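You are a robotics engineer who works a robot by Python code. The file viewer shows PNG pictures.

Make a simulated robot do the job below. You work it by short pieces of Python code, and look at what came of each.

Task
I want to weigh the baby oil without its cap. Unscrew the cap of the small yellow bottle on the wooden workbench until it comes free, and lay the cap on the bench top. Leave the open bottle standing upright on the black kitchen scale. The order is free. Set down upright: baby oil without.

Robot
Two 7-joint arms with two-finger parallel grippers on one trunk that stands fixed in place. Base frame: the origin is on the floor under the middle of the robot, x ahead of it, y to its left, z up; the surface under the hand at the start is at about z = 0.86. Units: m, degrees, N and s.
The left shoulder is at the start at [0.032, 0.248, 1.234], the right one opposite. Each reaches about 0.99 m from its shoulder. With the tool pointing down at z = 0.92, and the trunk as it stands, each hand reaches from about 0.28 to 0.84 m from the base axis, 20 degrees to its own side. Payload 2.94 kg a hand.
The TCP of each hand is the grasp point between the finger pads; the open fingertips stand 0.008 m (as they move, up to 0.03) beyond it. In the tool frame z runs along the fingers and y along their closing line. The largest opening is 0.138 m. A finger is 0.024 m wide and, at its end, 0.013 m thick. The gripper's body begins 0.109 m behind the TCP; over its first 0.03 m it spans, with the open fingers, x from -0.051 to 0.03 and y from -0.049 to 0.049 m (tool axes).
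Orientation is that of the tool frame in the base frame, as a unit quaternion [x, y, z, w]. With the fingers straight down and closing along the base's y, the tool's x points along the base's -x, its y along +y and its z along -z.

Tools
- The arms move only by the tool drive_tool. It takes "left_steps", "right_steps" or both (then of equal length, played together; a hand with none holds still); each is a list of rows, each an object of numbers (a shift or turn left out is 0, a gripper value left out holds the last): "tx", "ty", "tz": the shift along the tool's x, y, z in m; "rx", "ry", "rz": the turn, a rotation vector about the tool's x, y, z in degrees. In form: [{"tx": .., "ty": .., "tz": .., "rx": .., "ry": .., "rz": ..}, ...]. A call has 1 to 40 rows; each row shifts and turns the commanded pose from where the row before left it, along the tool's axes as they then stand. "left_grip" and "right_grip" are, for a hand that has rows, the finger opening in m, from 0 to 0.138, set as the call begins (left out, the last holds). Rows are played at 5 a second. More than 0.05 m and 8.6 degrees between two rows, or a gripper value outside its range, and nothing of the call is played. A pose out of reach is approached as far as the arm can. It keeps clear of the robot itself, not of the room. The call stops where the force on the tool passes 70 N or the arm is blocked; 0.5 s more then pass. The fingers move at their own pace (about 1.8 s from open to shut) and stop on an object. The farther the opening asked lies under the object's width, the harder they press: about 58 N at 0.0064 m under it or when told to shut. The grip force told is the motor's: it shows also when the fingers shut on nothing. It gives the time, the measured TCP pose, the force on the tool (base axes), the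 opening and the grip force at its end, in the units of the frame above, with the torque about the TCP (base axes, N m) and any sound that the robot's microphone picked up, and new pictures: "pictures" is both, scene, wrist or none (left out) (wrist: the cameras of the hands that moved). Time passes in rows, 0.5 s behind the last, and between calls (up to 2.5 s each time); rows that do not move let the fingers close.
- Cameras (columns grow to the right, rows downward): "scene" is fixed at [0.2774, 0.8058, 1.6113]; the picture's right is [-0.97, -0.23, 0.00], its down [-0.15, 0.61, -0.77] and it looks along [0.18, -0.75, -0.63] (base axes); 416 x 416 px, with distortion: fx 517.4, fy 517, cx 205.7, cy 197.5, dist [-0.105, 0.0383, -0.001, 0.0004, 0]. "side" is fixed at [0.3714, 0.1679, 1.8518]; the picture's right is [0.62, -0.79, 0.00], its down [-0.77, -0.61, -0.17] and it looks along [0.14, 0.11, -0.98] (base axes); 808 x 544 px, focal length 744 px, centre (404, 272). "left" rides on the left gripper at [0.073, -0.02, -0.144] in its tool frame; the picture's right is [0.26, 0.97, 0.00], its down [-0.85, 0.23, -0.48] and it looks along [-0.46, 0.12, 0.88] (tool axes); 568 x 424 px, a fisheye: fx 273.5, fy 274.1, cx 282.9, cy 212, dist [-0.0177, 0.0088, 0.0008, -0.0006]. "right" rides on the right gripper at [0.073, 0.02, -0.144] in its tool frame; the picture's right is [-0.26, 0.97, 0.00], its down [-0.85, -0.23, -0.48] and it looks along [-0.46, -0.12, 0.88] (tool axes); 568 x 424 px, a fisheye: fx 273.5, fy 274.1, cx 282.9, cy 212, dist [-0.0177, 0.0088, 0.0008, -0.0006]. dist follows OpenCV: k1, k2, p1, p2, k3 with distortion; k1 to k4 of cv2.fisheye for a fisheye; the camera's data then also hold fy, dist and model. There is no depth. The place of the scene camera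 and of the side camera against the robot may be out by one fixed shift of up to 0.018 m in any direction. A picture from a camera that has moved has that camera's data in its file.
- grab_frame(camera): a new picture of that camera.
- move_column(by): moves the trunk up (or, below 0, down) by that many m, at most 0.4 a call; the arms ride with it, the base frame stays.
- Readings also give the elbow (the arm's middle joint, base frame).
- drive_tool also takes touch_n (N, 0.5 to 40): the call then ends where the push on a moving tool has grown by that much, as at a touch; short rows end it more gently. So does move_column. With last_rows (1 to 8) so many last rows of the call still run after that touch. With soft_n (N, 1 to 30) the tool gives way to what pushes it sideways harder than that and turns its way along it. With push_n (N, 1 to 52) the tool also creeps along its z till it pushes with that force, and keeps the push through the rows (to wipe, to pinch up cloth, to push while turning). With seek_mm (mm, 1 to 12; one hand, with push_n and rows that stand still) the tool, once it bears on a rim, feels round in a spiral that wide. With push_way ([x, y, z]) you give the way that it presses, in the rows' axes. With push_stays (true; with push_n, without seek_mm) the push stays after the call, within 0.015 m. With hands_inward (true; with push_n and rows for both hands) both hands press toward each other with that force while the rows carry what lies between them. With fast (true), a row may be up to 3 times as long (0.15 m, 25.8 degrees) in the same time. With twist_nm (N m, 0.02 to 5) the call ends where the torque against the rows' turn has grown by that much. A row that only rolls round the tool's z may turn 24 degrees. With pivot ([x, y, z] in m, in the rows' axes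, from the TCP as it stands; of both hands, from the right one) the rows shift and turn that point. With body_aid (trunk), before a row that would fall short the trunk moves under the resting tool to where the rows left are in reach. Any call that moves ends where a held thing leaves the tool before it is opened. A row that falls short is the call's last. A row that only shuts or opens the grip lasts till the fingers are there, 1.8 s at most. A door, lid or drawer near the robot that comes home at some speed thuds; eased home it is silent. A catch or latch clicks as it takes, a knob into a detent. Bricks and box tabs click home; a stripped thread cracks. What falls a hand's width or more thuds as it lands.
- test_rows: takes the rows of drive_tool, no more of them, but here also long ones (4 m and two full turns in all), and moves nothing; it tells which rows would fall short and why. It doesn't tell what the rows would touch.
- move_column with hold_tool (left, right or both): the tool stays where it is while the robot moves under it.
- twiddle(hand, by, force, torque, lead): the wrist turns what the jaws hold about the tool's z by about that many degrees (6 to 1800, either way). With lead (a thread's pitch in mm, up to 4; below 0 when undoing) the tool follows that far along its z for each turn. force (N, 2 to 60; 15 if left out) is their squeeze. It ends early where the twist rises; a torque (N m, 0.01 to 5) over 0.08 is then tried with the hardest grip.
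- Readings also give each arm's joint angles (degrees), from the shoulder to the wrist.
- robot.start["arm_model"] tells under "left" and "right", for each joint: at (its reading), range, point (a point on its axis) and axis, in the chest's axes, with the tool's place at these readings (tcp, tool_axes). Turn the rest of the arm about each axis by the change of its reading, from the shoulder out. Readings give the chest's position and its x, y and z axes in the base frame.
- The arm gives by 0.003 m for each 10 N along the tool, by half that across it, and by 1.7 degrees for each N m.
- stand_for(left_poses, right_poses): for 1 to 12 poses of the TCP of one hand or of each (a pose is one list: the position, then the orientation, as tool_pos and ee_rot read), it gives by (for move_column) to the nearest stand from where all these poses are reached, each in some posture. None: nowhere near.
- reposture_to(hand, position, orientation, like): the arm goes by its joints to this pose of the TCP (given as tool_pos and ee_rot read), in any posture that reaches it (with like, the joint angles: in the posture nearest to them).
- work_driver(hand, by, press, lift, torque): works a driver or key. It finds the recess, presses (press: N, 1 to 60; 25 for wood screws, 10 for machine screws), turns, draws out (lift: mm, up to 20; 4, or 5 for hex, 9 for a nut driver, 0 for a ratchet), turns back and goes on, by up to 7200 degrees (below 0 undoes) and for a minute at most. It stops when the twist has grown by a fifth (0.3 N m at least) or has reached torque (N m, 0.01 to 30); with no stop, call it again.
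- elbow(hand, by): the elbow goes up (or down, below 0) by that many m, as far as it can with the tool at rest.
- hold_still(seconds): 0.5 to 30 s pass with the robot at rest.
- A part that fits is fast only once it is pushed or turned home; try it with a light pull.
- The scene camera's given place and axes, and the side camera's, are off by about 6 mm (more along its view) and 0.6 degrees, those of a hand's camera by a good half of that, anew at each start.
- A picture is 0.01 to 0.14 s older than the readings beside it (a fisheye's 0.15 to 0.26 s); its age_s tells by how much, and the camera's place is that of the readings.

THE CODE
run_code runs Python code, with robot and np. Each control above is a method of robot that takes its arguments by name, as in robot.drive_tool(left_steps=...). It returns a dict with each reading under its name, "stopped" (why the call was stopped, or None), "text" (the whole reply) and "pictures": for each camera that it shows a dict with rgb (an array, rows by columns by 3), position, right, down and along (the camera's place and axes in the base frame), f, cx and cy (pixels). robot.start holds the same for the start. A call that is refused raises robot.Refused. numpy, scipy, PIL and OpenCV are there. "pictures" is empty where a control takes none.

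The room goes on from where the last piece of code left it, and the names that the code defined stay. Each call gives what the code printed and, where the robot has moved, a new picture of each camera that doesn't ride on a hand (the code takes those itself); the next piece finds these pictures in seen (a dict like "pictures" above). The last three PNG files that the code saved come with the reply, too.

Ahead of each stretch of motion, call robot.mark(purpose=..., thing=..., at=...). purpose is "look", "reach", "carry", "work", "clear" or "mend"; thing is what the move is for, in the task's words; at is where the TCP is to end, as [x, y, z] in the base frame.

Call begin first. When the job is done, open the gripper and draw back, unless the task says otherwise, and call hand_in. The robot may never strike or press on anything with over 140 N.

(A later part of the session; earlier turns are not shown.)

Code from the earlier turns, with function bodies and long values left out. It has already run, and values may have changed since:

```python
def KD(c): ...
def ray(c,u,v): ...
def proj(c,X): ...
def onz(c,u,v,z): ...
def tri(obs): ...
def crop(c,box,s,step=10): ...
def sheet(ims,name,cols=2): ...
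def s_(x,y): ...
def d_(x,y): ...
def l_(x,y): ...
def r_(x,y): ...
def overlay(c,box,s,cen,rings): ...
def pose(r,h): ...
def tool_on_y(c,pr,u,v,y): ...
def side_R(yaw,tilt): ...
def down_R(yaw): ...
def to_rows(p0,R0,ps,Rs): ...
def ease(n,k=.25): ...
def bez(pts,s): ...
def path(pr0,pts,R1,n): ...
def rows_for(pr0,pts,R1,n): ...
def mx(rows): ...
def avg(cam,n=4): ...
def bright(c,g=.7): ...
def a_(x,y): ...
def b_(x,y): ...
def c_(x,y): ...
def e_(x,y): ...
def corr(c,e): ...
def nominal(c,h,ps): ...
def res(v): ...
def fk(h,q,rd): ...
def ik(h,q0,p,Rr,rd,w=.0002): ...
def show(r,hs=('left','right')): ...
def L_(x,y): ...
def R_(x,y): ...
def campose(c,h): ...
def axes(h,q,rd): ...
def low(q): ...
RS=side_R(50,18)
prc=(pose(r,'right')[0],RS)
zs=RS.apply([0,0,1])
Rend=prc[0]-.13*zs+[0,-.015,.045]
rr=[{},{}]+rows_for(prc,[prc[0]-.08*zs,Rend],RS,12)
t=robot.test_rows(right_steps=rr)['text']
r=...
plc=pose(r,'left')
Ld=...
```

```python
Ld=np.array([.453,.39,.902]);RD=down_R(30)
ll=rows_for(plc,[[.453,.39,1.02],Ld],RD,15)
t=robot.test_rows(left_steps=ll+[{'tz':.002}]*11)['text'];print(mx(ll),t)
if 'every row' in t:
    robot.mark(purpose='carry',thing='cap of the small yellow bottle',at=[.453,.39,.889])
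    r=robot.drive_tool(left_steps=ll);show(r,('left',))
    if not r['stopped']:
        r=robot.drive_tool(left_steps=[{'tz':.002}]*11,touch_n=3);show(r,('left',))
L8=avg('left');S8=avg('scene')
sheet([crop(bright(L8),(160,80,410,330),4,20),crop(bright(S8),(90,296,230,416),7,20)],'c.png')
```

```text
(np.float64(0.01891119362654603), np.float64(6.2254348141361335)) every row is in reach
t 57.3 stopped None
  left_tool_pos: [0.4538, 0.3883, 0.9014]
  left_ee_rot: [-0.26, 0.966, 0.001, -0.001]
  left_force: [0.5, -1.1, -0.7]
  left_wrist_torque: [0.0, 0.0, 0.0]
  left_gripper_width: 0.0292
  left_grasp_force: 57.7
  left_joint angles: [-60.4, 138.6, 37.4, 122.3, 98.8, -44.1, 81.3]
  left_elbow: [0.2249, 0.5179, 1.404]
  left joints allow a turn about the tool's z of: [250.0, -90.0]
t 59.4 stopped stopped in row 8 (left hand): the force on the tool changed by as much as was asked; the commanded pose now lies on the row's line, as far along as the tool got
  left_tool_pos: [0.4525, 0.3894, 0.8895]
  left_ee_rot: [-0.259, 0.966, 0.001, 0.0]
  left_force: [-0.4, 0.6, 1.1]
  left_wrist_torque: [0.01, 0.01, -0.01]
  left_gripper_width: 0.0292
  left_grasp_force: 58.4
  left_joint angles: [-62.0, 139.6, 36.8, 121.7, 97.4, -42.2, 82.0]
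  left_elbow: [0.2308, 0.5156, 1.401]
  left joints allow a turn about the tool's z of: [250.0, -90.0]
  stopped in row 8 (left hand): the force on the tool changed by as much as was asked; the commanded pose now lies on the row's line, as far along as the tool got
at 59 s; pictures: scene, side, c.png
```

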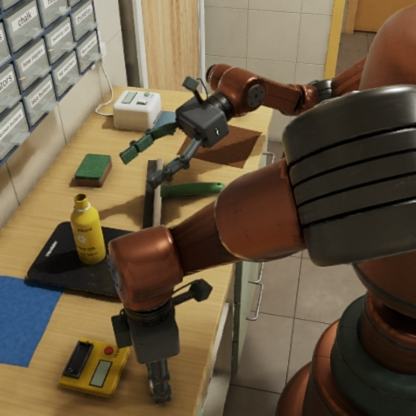

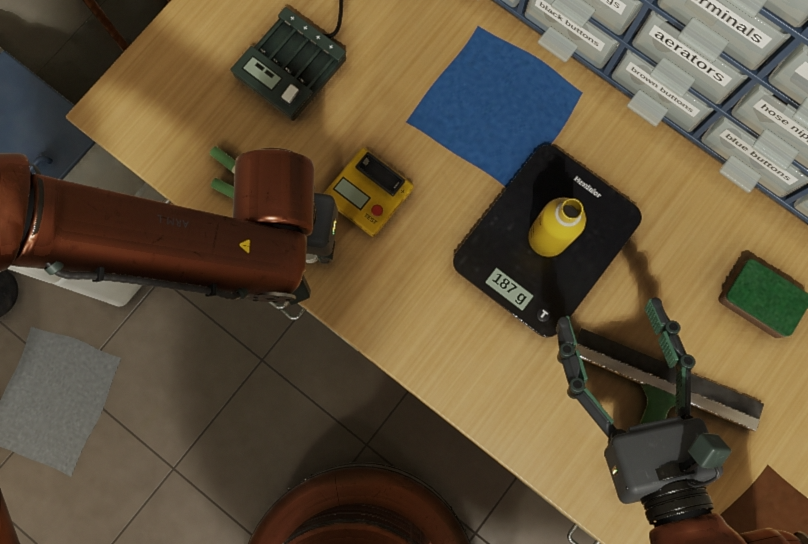

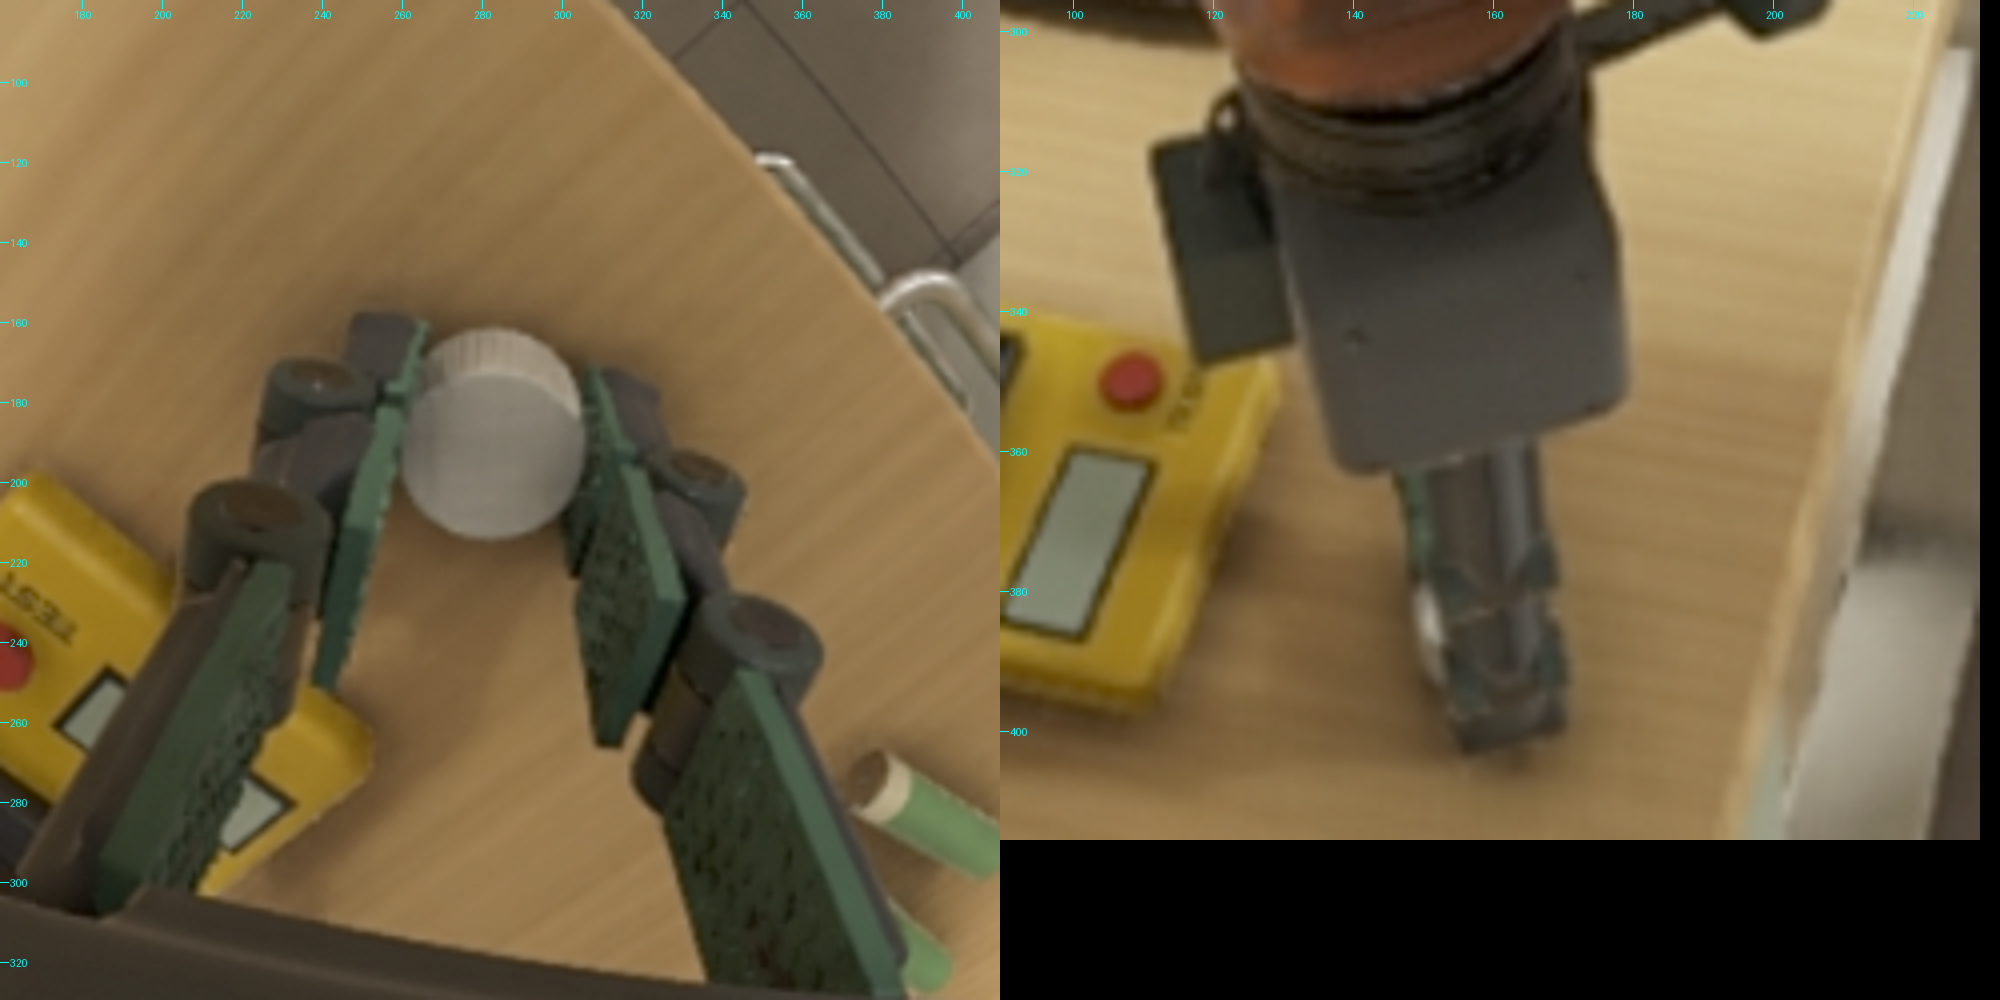

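```python
plc=(pose(r,'left')[0],RD);Lend=plc[0]+[-.01,.03,.17]
ll=[{},{},{}]+rows_for(plc,[plc[0]+[0,0,.09],Lend],RD,11)
t=robot.test_rows(left_steps=ll)['text'];print(t)
if 'every row' in t:
    robot.mark(purpose='clear',thing='cap of the small yellow bottle',at=Lend.tolist())
    r=robot.drive_tool(left_steps=ll,left_grip=.06);show(r)
S9=avg('scene');D9=avg('side');L9=avg('left');R9=avg('right')
sheet([crop(S9,(0,170,246,416),4,50),crop(D9,(300,100,700,400),3,50),crop(L9,(0,0,568,424),2,100),crop(R9,(0,0,568,424),2,100)],'c.png')
```

```text
every row is in reach
t 63.1 stopped None
  left_tool_pos: [0.4428, 0.42, 1.059]
  left_ee_rot: [-0.26, 0.966, 0.0, -0.001]
  left_force: [0.1, -0.1, 0.2]
  left_wrist_torque: [0.0, 0.02, -0.04]
  left_gripper_width: 0.0598
  left_grasp_force: 0.0
  left_joint angles: [-38.2, 122.8, 41.4, 122.8, 112.5, -71.5, 70.6]
  left_elbow: [0.127, 0.5648, 1.4153]
  right_tool_pos: [0.5753, 0.033, 1.0294]
  right_ee_rot: [0.733, 0.341, 0.533, -0.249]
  right_force: [0.3, 0.6, -0.2]
  right_wrist_torque: [0.0, 0.0, 0.01]
  right_gripper_width: 0.0895
  right_grasp_force: 0.0
  right_joint angles: [29.5, 31.5, -24.6, 115.1, -131.4, 46.8, -2.4]
  right_elbow: [0.2407, -0.414, 0.9569]
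  left joints allow a turn about the tool's z of: [240.0, -110.0]
at 63 s; pictures: scene, side
```

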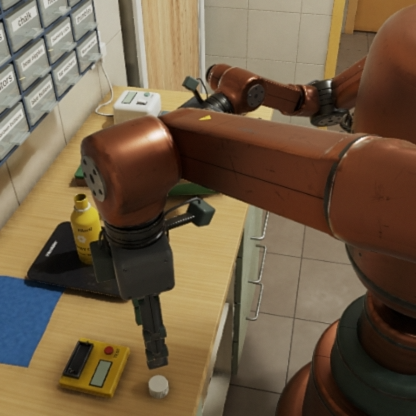

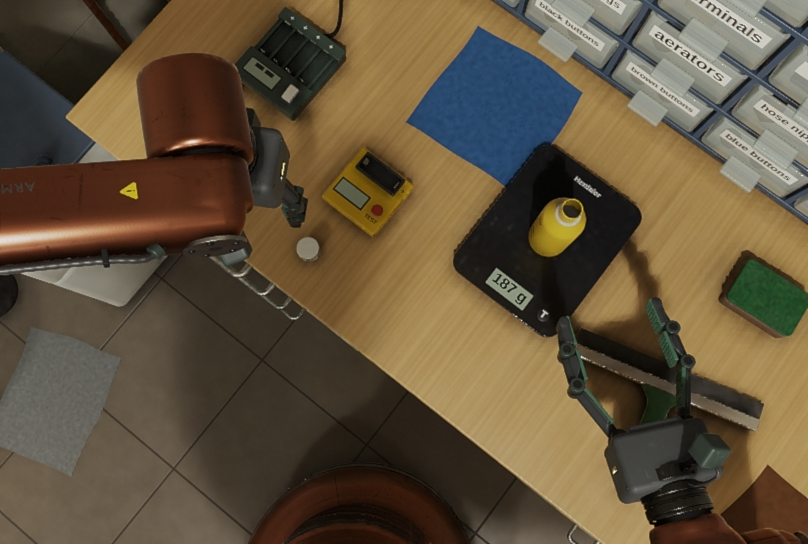

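View /workdir/runs/start0/c.png

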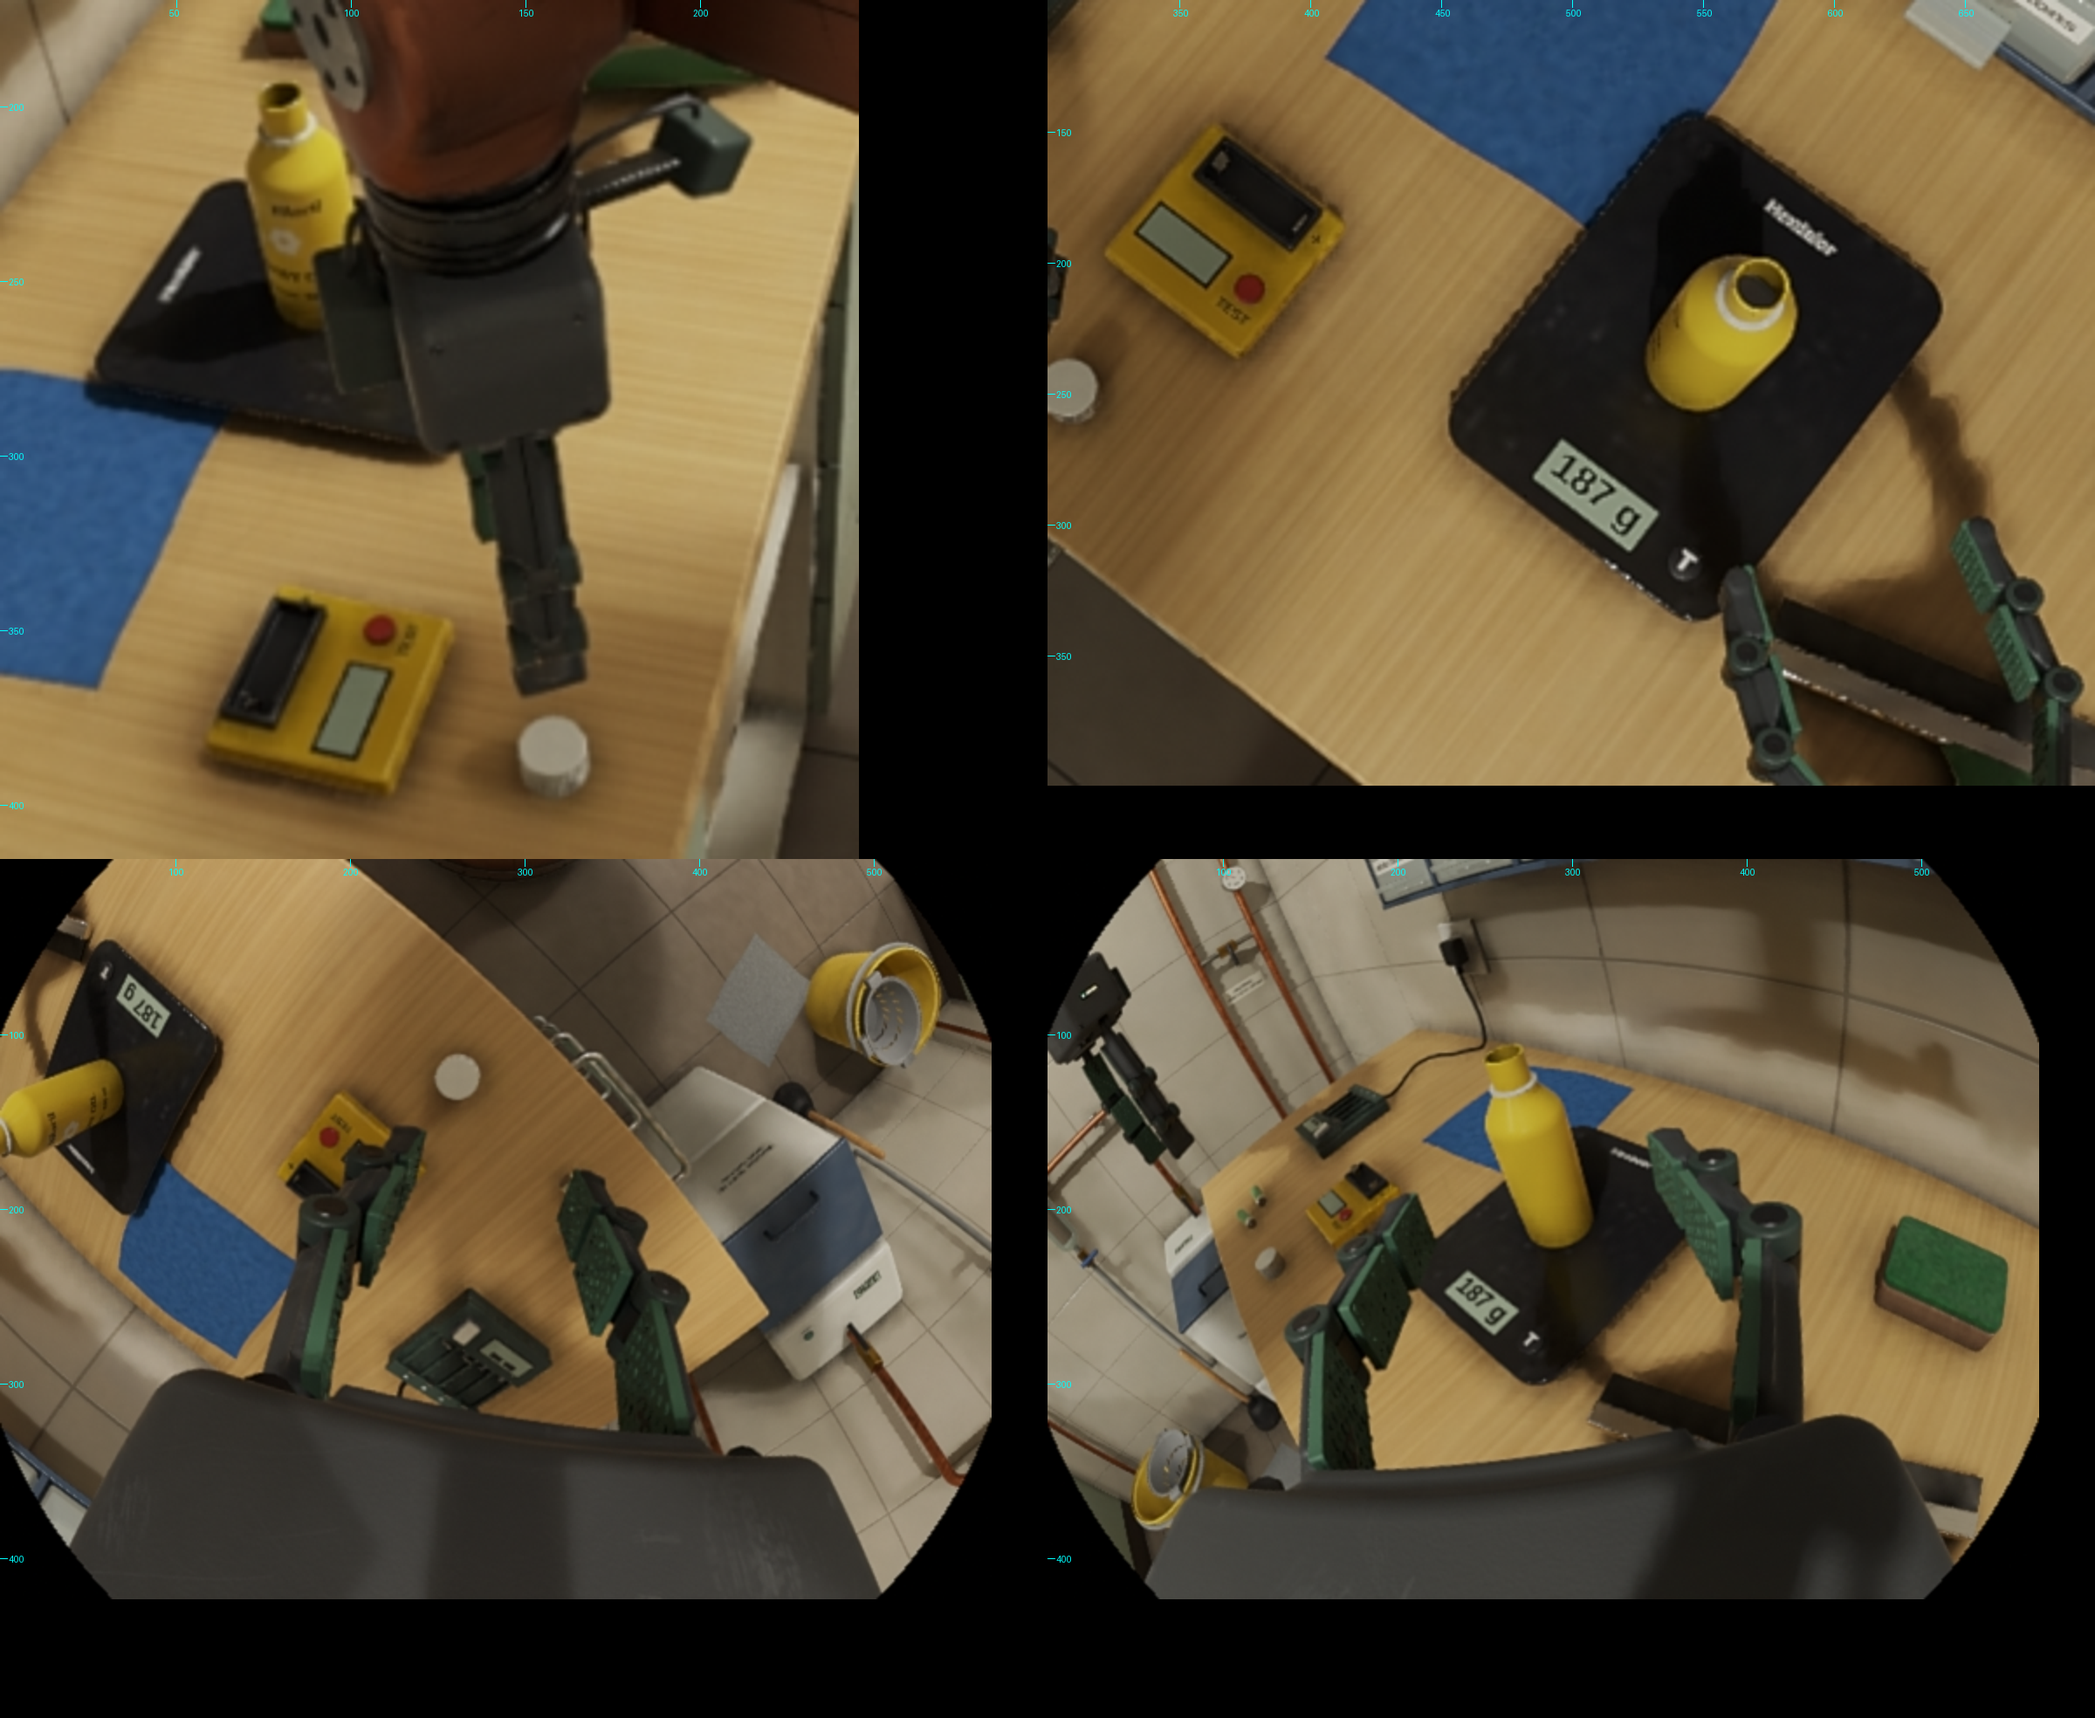

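Request:
hand_in()

```text
Handed in.
```

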